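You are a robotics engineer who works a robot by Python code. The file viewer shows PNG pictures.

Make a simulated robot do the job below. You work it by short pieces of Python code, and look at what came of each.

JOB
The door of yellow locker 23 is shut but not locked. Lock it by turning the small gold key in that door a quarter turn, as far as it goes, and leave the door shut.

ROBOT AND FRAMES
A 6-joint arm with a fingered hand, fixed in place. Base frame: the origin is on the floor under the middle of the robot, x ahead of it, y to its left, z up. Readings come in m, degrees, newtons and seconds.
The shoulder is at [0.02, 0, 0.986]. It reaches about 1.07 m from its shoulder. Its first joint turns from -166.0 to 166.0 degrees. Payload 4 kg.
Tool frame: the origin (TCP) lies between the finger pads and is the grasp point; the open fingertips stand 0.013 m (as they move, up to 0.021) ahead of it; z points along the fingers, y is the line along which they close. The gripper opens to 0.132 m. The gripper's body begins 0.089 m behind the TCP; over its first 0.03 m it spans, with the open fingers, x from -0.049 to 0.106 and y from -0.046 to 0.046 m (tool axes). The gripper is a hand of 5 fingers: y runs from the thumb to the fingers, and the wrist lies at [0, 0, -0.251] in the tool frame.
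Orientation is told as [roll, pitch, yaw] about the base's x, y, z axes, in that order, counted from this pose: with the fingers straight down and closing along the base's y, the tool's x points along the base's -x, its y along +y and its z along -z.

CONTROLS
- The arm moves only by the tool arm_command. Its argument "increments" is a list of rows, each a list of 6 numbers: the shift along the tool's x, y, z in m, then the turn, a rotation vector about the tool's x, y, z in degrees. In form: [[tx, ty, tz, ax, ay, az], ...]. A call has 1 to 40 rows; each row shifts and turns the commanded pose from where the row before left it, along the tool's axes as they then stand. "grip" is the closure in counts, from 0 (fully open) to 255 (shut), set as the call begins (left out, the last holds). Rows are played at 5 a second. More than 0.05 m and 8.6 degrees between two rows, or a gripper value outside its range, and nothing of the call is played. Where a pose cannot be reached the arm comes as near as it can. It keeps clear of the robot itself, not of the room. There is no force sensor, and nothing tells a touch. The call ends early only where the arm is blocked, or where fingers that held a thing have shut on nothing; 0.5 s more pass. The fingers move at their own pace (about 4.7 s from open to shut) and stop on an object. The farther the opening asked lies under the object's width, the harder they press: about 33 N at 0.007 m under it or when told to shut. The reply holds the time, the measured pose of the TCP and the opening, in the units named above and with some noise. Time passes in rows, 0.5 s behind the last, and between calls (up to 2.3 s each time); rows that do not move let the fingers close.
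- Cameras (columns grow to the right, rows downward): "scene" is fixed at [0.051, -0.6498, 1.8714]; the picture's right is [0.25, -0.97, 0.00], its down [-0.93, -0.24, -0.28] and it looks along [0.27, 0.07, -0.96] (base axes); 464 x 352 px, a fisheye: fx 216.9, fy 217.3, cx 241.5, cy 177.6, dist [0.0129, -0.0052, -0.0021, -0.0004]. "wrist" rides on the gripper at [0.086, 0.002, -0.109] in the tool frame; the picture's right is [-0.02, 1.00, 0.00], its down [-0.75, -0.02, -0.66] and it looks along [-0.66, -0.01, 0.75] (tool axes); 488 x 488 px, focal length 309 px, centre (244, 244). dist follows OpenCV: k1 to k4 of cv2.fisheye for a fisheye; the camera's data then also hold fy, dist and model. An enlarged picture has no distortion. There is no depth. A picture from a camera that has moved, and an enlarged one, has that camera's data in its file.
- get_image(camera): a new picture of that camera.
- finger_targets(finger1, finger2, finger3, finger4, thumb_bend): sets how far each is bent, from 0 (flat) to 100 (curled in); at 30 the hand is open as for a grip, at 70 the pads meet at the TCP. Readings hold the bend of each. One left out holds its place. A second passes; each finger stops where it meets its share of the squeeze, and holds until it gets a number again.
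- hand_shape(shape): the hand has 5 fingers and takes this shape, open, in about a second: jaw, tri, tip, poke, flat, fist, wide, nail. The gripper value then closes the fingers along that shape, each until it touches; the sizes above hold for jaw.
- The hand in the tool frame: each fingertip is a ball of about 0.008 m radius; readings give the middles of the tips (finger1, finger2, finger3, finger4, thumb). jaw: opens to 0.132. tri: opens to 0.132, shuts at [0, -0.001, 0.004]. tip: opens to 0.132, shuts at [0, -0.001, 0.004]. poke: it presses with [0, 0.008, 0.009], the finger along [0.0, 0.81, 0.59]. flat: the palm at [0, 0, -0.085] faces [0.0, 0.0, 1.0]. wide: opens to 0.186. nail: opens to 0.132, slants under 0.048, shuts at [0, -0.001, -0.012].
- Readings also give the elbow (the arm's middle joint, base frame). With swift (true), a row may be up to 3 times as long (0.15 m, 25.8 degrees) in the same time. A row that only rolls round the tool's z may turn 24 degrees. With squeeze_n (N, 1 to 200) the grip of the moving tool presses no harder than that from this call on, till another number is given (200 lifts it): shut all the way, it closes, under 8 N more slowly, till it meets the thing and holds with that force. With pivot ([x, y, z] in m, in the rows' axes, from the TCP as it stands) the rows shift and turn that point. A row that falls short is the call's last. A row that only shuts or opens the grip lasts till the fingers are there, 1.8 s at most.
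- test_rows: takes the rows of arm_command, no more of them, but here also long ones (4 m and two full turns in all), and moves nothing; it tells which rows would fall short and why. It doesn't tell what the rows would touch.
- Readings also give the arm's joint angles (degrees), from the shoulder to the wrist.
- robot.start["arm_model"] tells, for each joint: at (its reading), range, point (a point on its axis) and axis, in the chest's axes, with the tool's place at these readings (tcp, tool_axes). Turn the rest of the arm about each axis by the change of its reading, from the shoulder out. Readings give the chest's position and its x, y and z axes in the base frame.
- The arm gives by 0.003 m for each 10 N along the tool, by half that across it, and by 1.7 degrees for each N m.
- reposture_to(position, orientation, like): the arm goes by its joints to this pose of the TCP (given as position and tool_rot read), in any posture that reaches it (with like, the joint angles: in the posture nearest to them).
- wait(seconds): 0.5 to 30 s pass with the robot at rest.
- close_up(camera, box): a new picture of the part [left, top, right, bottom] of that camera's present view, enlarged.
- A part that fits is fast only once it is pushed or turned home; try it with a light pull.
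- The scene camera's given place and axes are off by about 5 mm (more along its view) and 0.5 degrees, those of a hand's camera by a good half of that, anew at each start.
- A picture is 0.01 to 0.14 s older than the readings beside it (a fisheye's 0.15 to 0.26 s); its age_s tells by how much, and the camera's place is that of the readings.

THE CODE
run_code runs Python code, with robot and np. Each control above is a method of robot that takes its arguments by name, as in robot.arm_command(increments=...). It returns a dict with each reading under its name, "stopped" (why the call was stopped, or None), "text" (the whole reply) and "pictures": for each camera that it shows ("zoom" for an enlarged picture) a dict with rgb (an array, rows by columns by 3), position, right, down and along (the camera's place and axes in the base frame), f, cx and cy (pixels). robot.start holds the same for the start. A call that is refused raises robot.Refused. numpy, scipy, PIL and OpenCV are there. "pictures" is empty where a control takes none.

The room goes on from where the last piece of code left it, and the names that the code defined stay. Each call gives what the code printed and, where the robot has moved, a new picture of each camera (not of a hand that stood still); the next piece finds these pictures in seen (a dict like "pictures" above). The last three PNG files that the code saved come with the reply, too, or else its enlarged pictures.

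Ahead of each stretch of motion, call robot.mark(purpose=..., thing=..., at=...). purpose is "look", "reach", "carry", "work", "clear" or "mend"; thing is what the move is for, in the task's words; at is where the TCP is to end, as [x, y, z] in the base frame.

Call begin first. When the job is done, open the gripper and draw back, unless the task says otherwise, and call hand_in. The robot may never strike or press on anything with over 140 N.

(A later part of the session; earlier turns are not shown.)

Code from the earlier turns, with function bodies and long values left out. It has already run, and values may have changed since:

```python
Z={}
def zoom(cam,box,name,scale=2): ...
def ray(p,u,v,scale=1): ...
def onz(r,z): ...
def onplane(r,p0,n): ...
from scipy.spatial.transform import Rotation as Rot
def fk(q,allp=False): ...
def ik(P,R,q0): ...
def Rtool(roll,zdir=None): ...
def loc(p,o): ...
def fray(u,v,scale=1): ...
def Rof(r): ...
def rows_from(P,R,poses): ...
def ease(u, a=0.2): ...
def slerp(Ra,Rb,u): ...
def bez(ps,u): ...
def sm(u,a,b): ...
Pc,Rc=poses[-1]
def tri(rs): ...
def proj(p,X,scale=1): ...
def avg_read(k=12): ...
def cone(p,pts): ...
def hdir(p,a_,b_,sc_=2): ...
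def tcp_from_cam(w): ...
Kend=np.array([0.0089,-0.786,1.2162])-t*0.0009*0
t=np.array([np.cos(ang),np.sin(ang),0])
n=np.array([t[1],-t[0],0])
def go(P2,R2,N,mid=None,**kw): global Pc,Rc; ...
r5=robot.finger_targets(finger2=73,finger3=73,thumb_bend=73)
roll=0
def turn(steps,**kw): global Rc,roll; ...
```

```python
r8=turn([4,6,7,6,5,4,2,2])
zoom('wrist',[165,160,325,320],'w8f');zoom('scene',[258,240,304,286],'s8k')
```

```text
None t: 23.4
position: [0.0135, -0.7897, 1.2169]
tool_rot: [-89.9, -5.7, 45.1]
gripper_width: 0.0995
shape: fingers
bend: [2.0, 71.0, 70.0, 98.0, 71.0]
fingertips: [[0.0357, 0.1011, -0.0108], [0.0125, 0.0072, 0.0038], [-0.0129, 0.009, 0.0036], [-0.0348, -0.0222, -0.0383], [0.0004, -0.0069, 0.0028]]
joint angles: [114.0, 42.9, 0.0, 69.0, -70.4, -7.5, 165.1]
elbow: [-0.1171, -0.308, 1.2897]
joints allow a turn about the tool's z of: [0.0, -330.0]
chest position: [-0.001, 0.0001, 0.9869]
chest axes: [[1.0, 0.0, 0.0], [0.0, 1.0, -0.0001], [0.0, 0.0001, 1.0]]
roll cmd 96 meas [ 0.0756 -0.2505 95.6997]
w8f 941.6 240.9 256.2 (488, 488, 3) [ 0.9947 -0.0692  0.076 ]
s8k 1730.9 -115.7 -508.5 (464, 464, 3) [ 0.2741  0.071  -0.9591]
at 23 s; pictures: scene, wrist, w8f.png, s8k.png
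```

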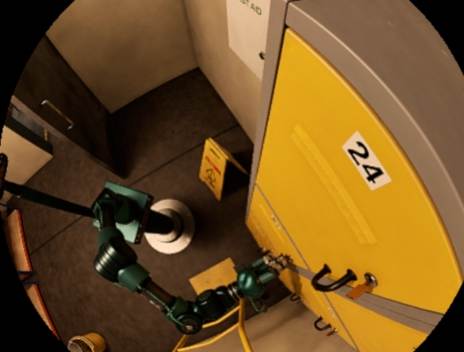

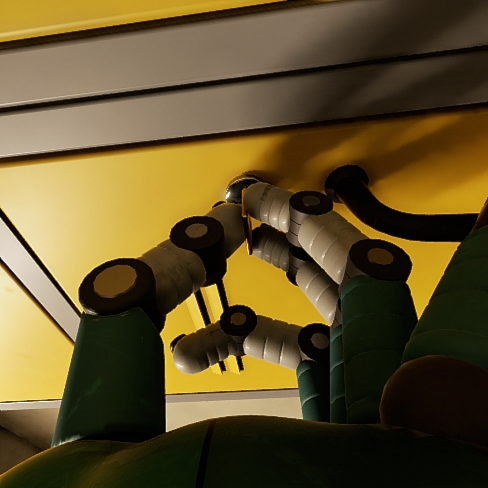

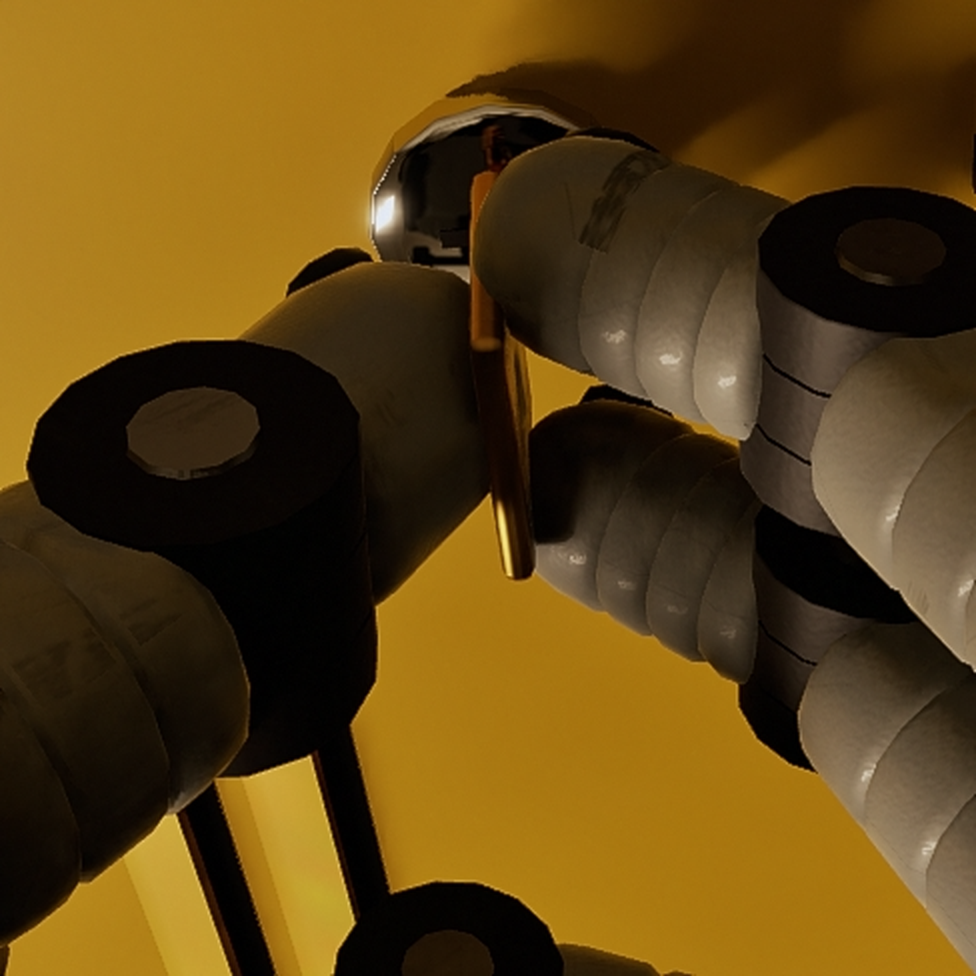

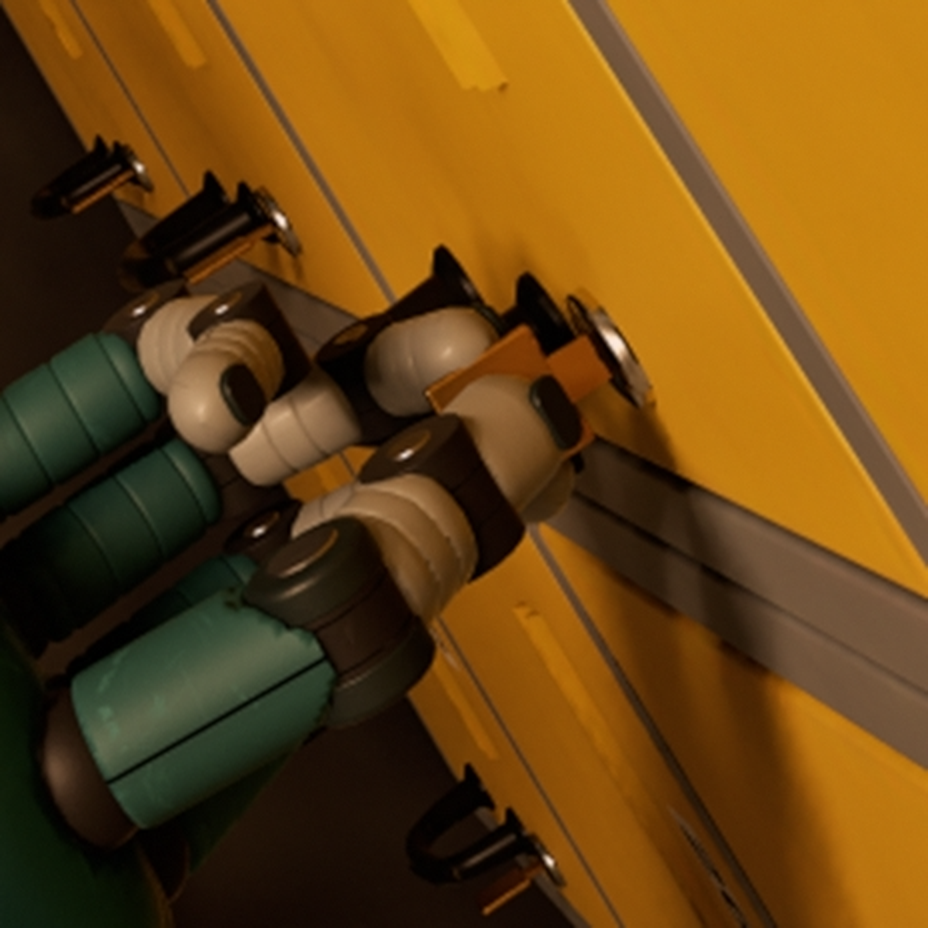

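```python
def keyang(p,a_,b_):
    A_=onplane(ray(p,*a_,2),Kend,n);B_=onplane(ray(p,*b_,2),Kend,n);d=A_-B_
    return np.degrees(np.arctan2(d@t,d[2])),np.linalg.norm(d)
print(keyang(Z['w4f'],(484,346),(487,580)),keyang(Z['w7f'],(501,348),(509,582)),keyang(Z['w8f'],(487,345),(518,578)))
P9=Pc+n*0.12
robot.mark(purpose='clear',thing='small gold key in the door of locker 23',at=[float(x) for x in P9])
r9=robot.finger_targets(finger2=65,finger3=65,thumb_bend=58);print(r9['text'])
zoom('wrist',[165,160,325,320],'w9f')
print(robot.test_rows(increments=[[0,0,-0.015,0,0,0]]*8)['text'])
```

```text
(np.float64(0.3245518415513419), np.float64(0.02139445189530104)) (np.float64(58.86692185710195), np.float64(0.021521010994070968)) (np.float64(90.58566028133666), np.float64(0.021487297288667356))
t: 24.6
position: [0.0137, -0.7885, 1.2152]
tool_rot: [-89.8, -5.8, 45.1]
gripper_width: 0.1189
shape: fingers
bend: [4.0, 65.0, 65.0, 100.0, 58.0]
fingertips: [[0.036, 0.0981, -0.0087], [0.012, 0.0159, 0.0046], [-0.0123, 0.0174, 0.0049], [-0.0352, -0.0221, -0.0445], [0.0004, -0.0298, 0.0031]]
joint angles: [114.0, 42.8, 0.0, 69.1, -70.4, -7.5, 165.2]
elbow: [-0.1171, -0.308, 1.2897]
chest position: [-0.001, -0.0, 0.9869]
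chest axes: [[1.0, 0.0, 0.0], [0.0, 1.0, 0.0], [0.0, 0.0, 1.0]]
w9f 941.6 240.9 256.2 (488, 488, 3) [ 0.9946 -0.0697  0.0764]
every row is in reach
fingertips at the last pose, as now bent (base frame): [[-0.095, -0.715, 1.113], [-0.075, -0.715, 1.198], [-0.058, -0.698, 1.2], [-0.079, -0.65, 1.241], [-0.071, -0.708, 1.245]]
at 25 s; pictures: scene, wrist, w9f.png
```

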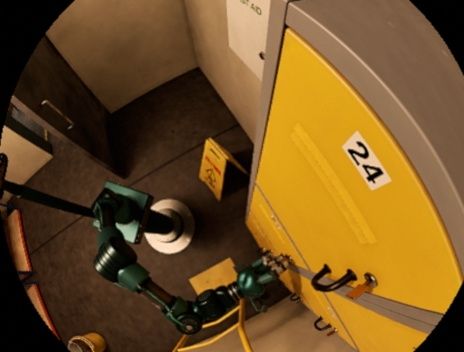

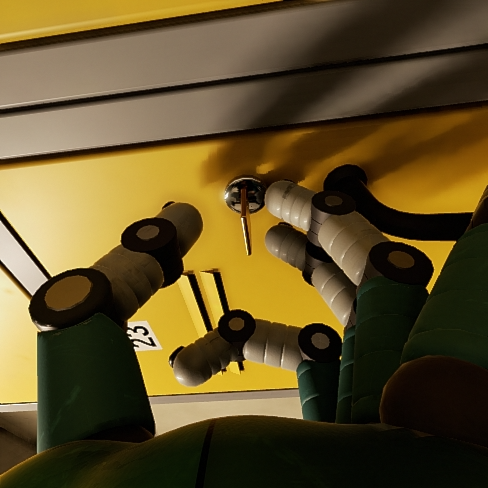

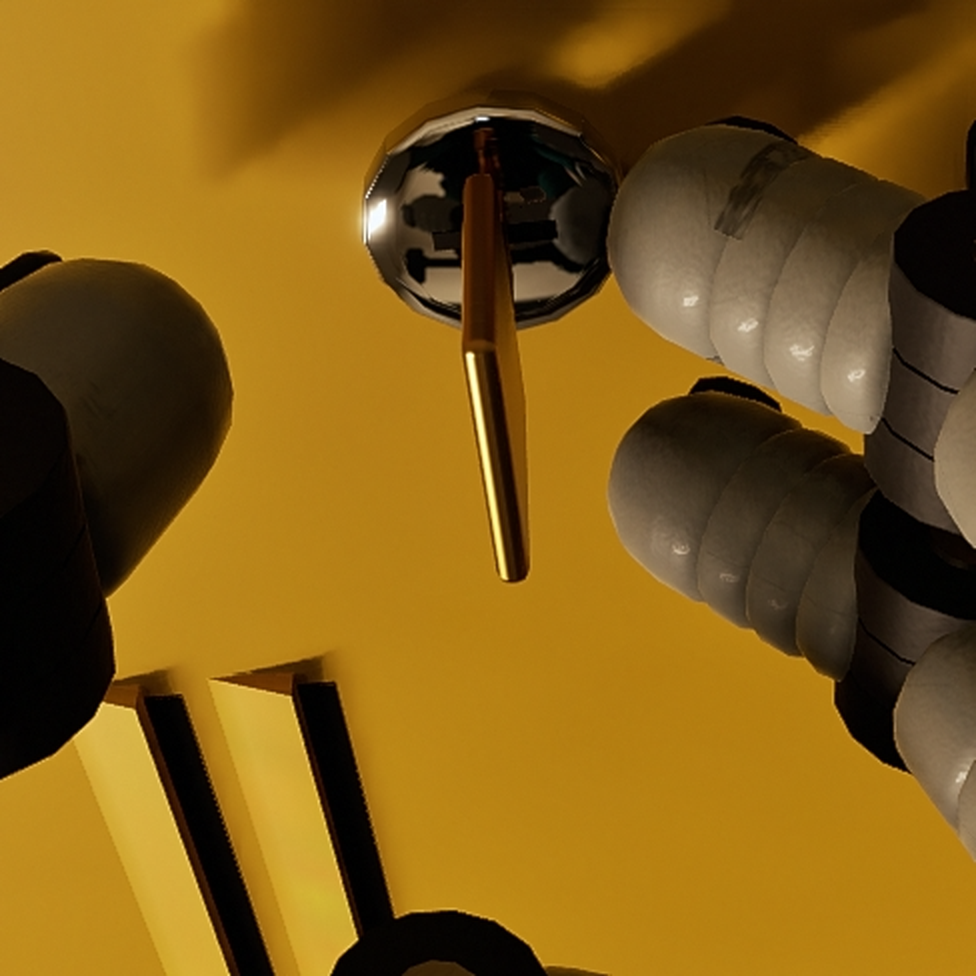

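```python
ra=robot.arm_command(increments=[[0,0,-d_,0,0,0] for d_ in (0.006,0.014,0.02)])
rb=robot.arm_command(increments=[[0,0,-d_,0,0,0] for d_ in (0.012,0.014,0.014,0.012,0.01,0.008,0.006,0.004)],grip=0)
print(ra['stopped'],rb['stopped'],rb['text'])
zoom('wrist',[190,65,290,165],'wak');zoom('scene',[258,240,304,286],'sak');zoom('scene',[240,190,350,345],'saw')
```

```text
None None t: 27.8
position: [-0.0712, -0.7031, 1.2159]
tool_rot: [-89.8, -5.8, 45.1]
gripper_width: 0.1319
shape: tri
bend: [1.0, 30.0, 30.0, 0.0, 30.0]
fingertips: [[0.0347, 0.1021, -0.0114], [0.0124, 0.0739, 0.005], [-0.0126, 0.0733, 0.0051], [-0.0359, 0.1028, -0.0122], [-0.0001, -0.0763, 0.0028]]
joint angles: [125.2, 38.4, 0.0, 80.0, -81.3, -4.5, 157.8]
elbow: [-0.1615, -0.2572, 1.3183]
joints allow a turn about the tool's z of: [10.0, -330.0]
chest position: [-0.001, -0.0, 0.9869]
chest axes: [[1.0, 0.0, 0.0], [0.0, 1.0, 0.0], [0.0, 0.0, 1.0]]
wak 1506.6 263.5 873.5 (488, 488, 3) [ 0.9944 -0.0709  0.0774]
sak 1730.9 -115.7 -508.5 (464, 464, 3) [ 0.2741  0.071  -0.9591]
saw 450.8 74.9 -26.0 (464, 464, 3) [ 0.2741  0.071  -0.9591]
at 28 s; pictures: scene, wrist, wak.png, sak.png, saw.png
```

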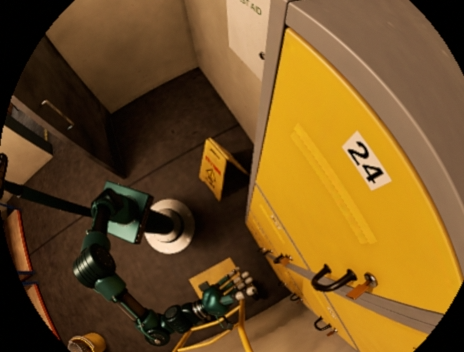

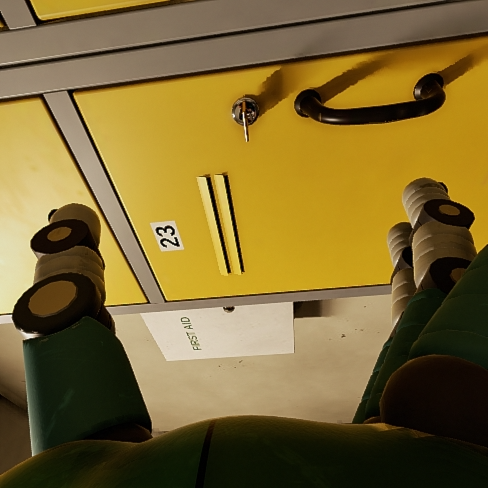

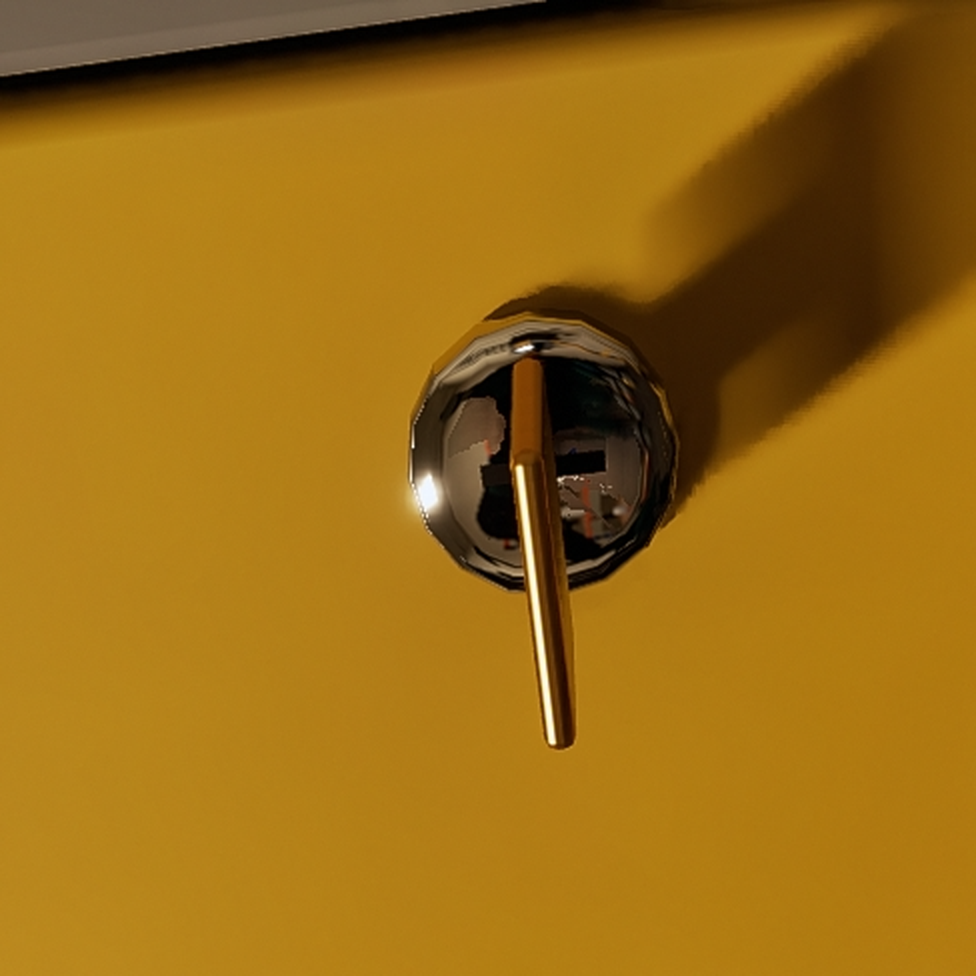

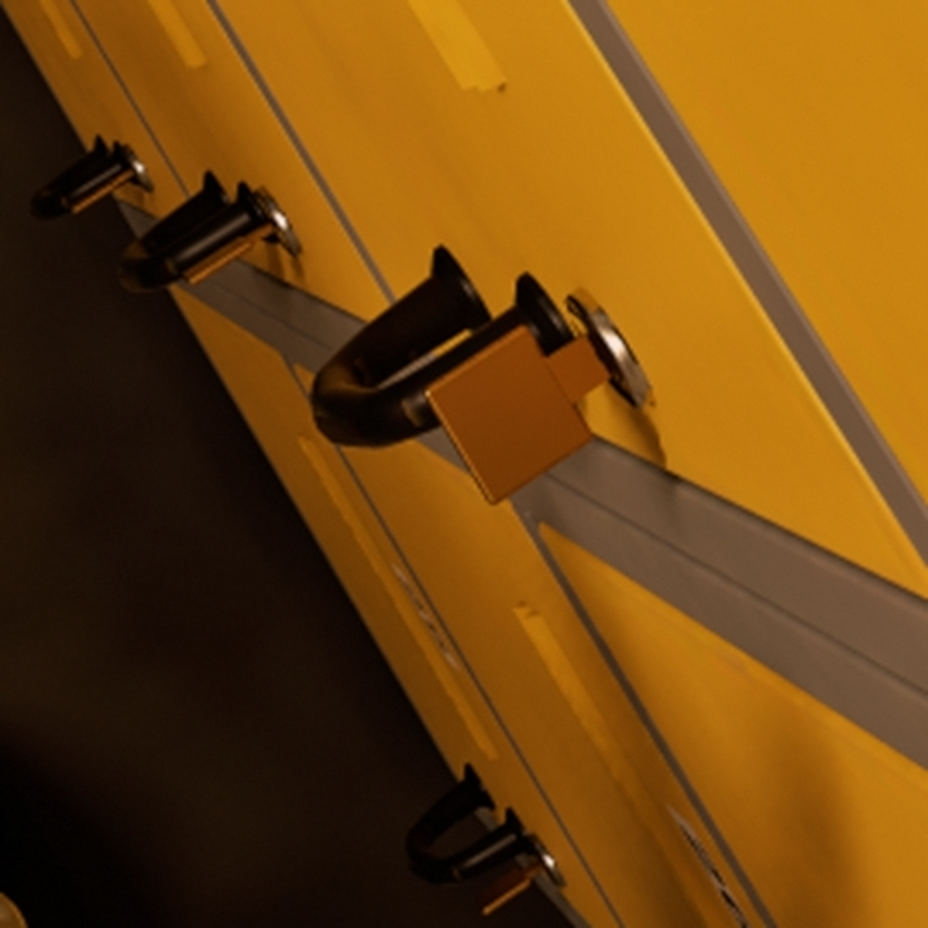

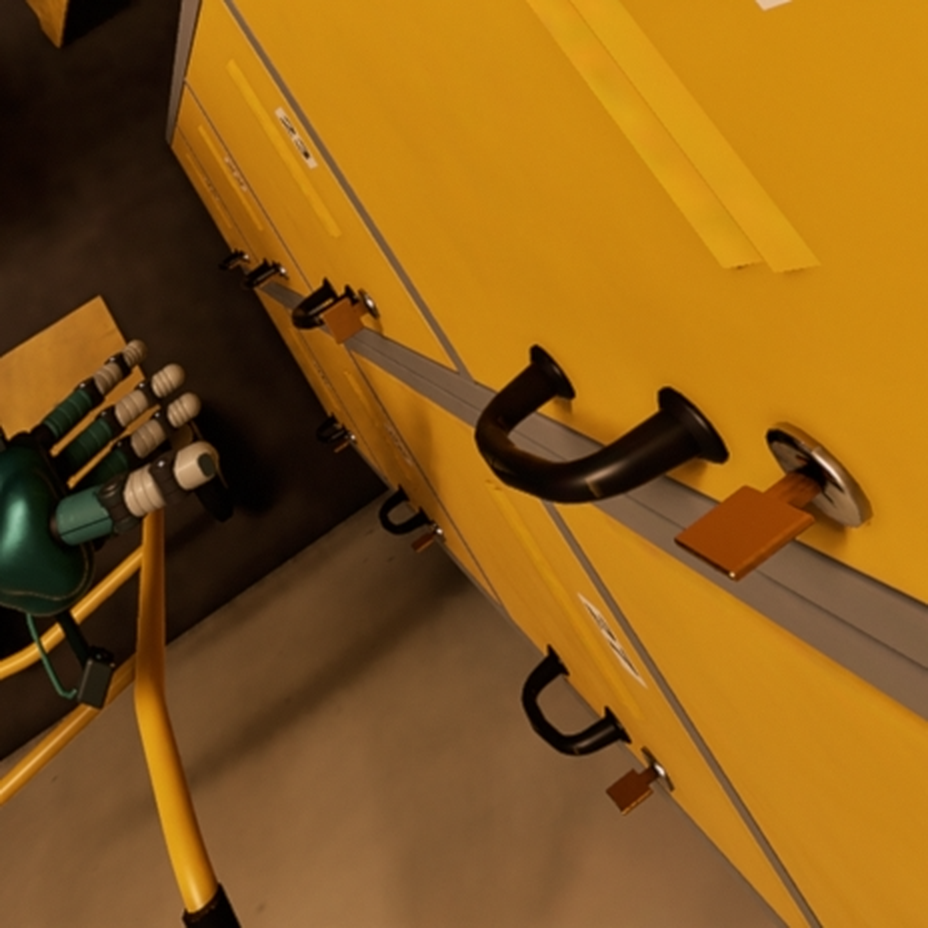

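```python
print(keyang(Z['wak'],(527,459),(561,748)),keyang(Z['w9f'],(480,347),(512,581)))
```

```text
(np.float64(90.05344813620735), np.float64(0.02142325460585269)) (np.float64(90.66119377111863), np.float64(0.021601370472382152))
at 28 s; pictures: none, as the robot has not moved
```

Request:
hand_in()

```text
Handed in.
```

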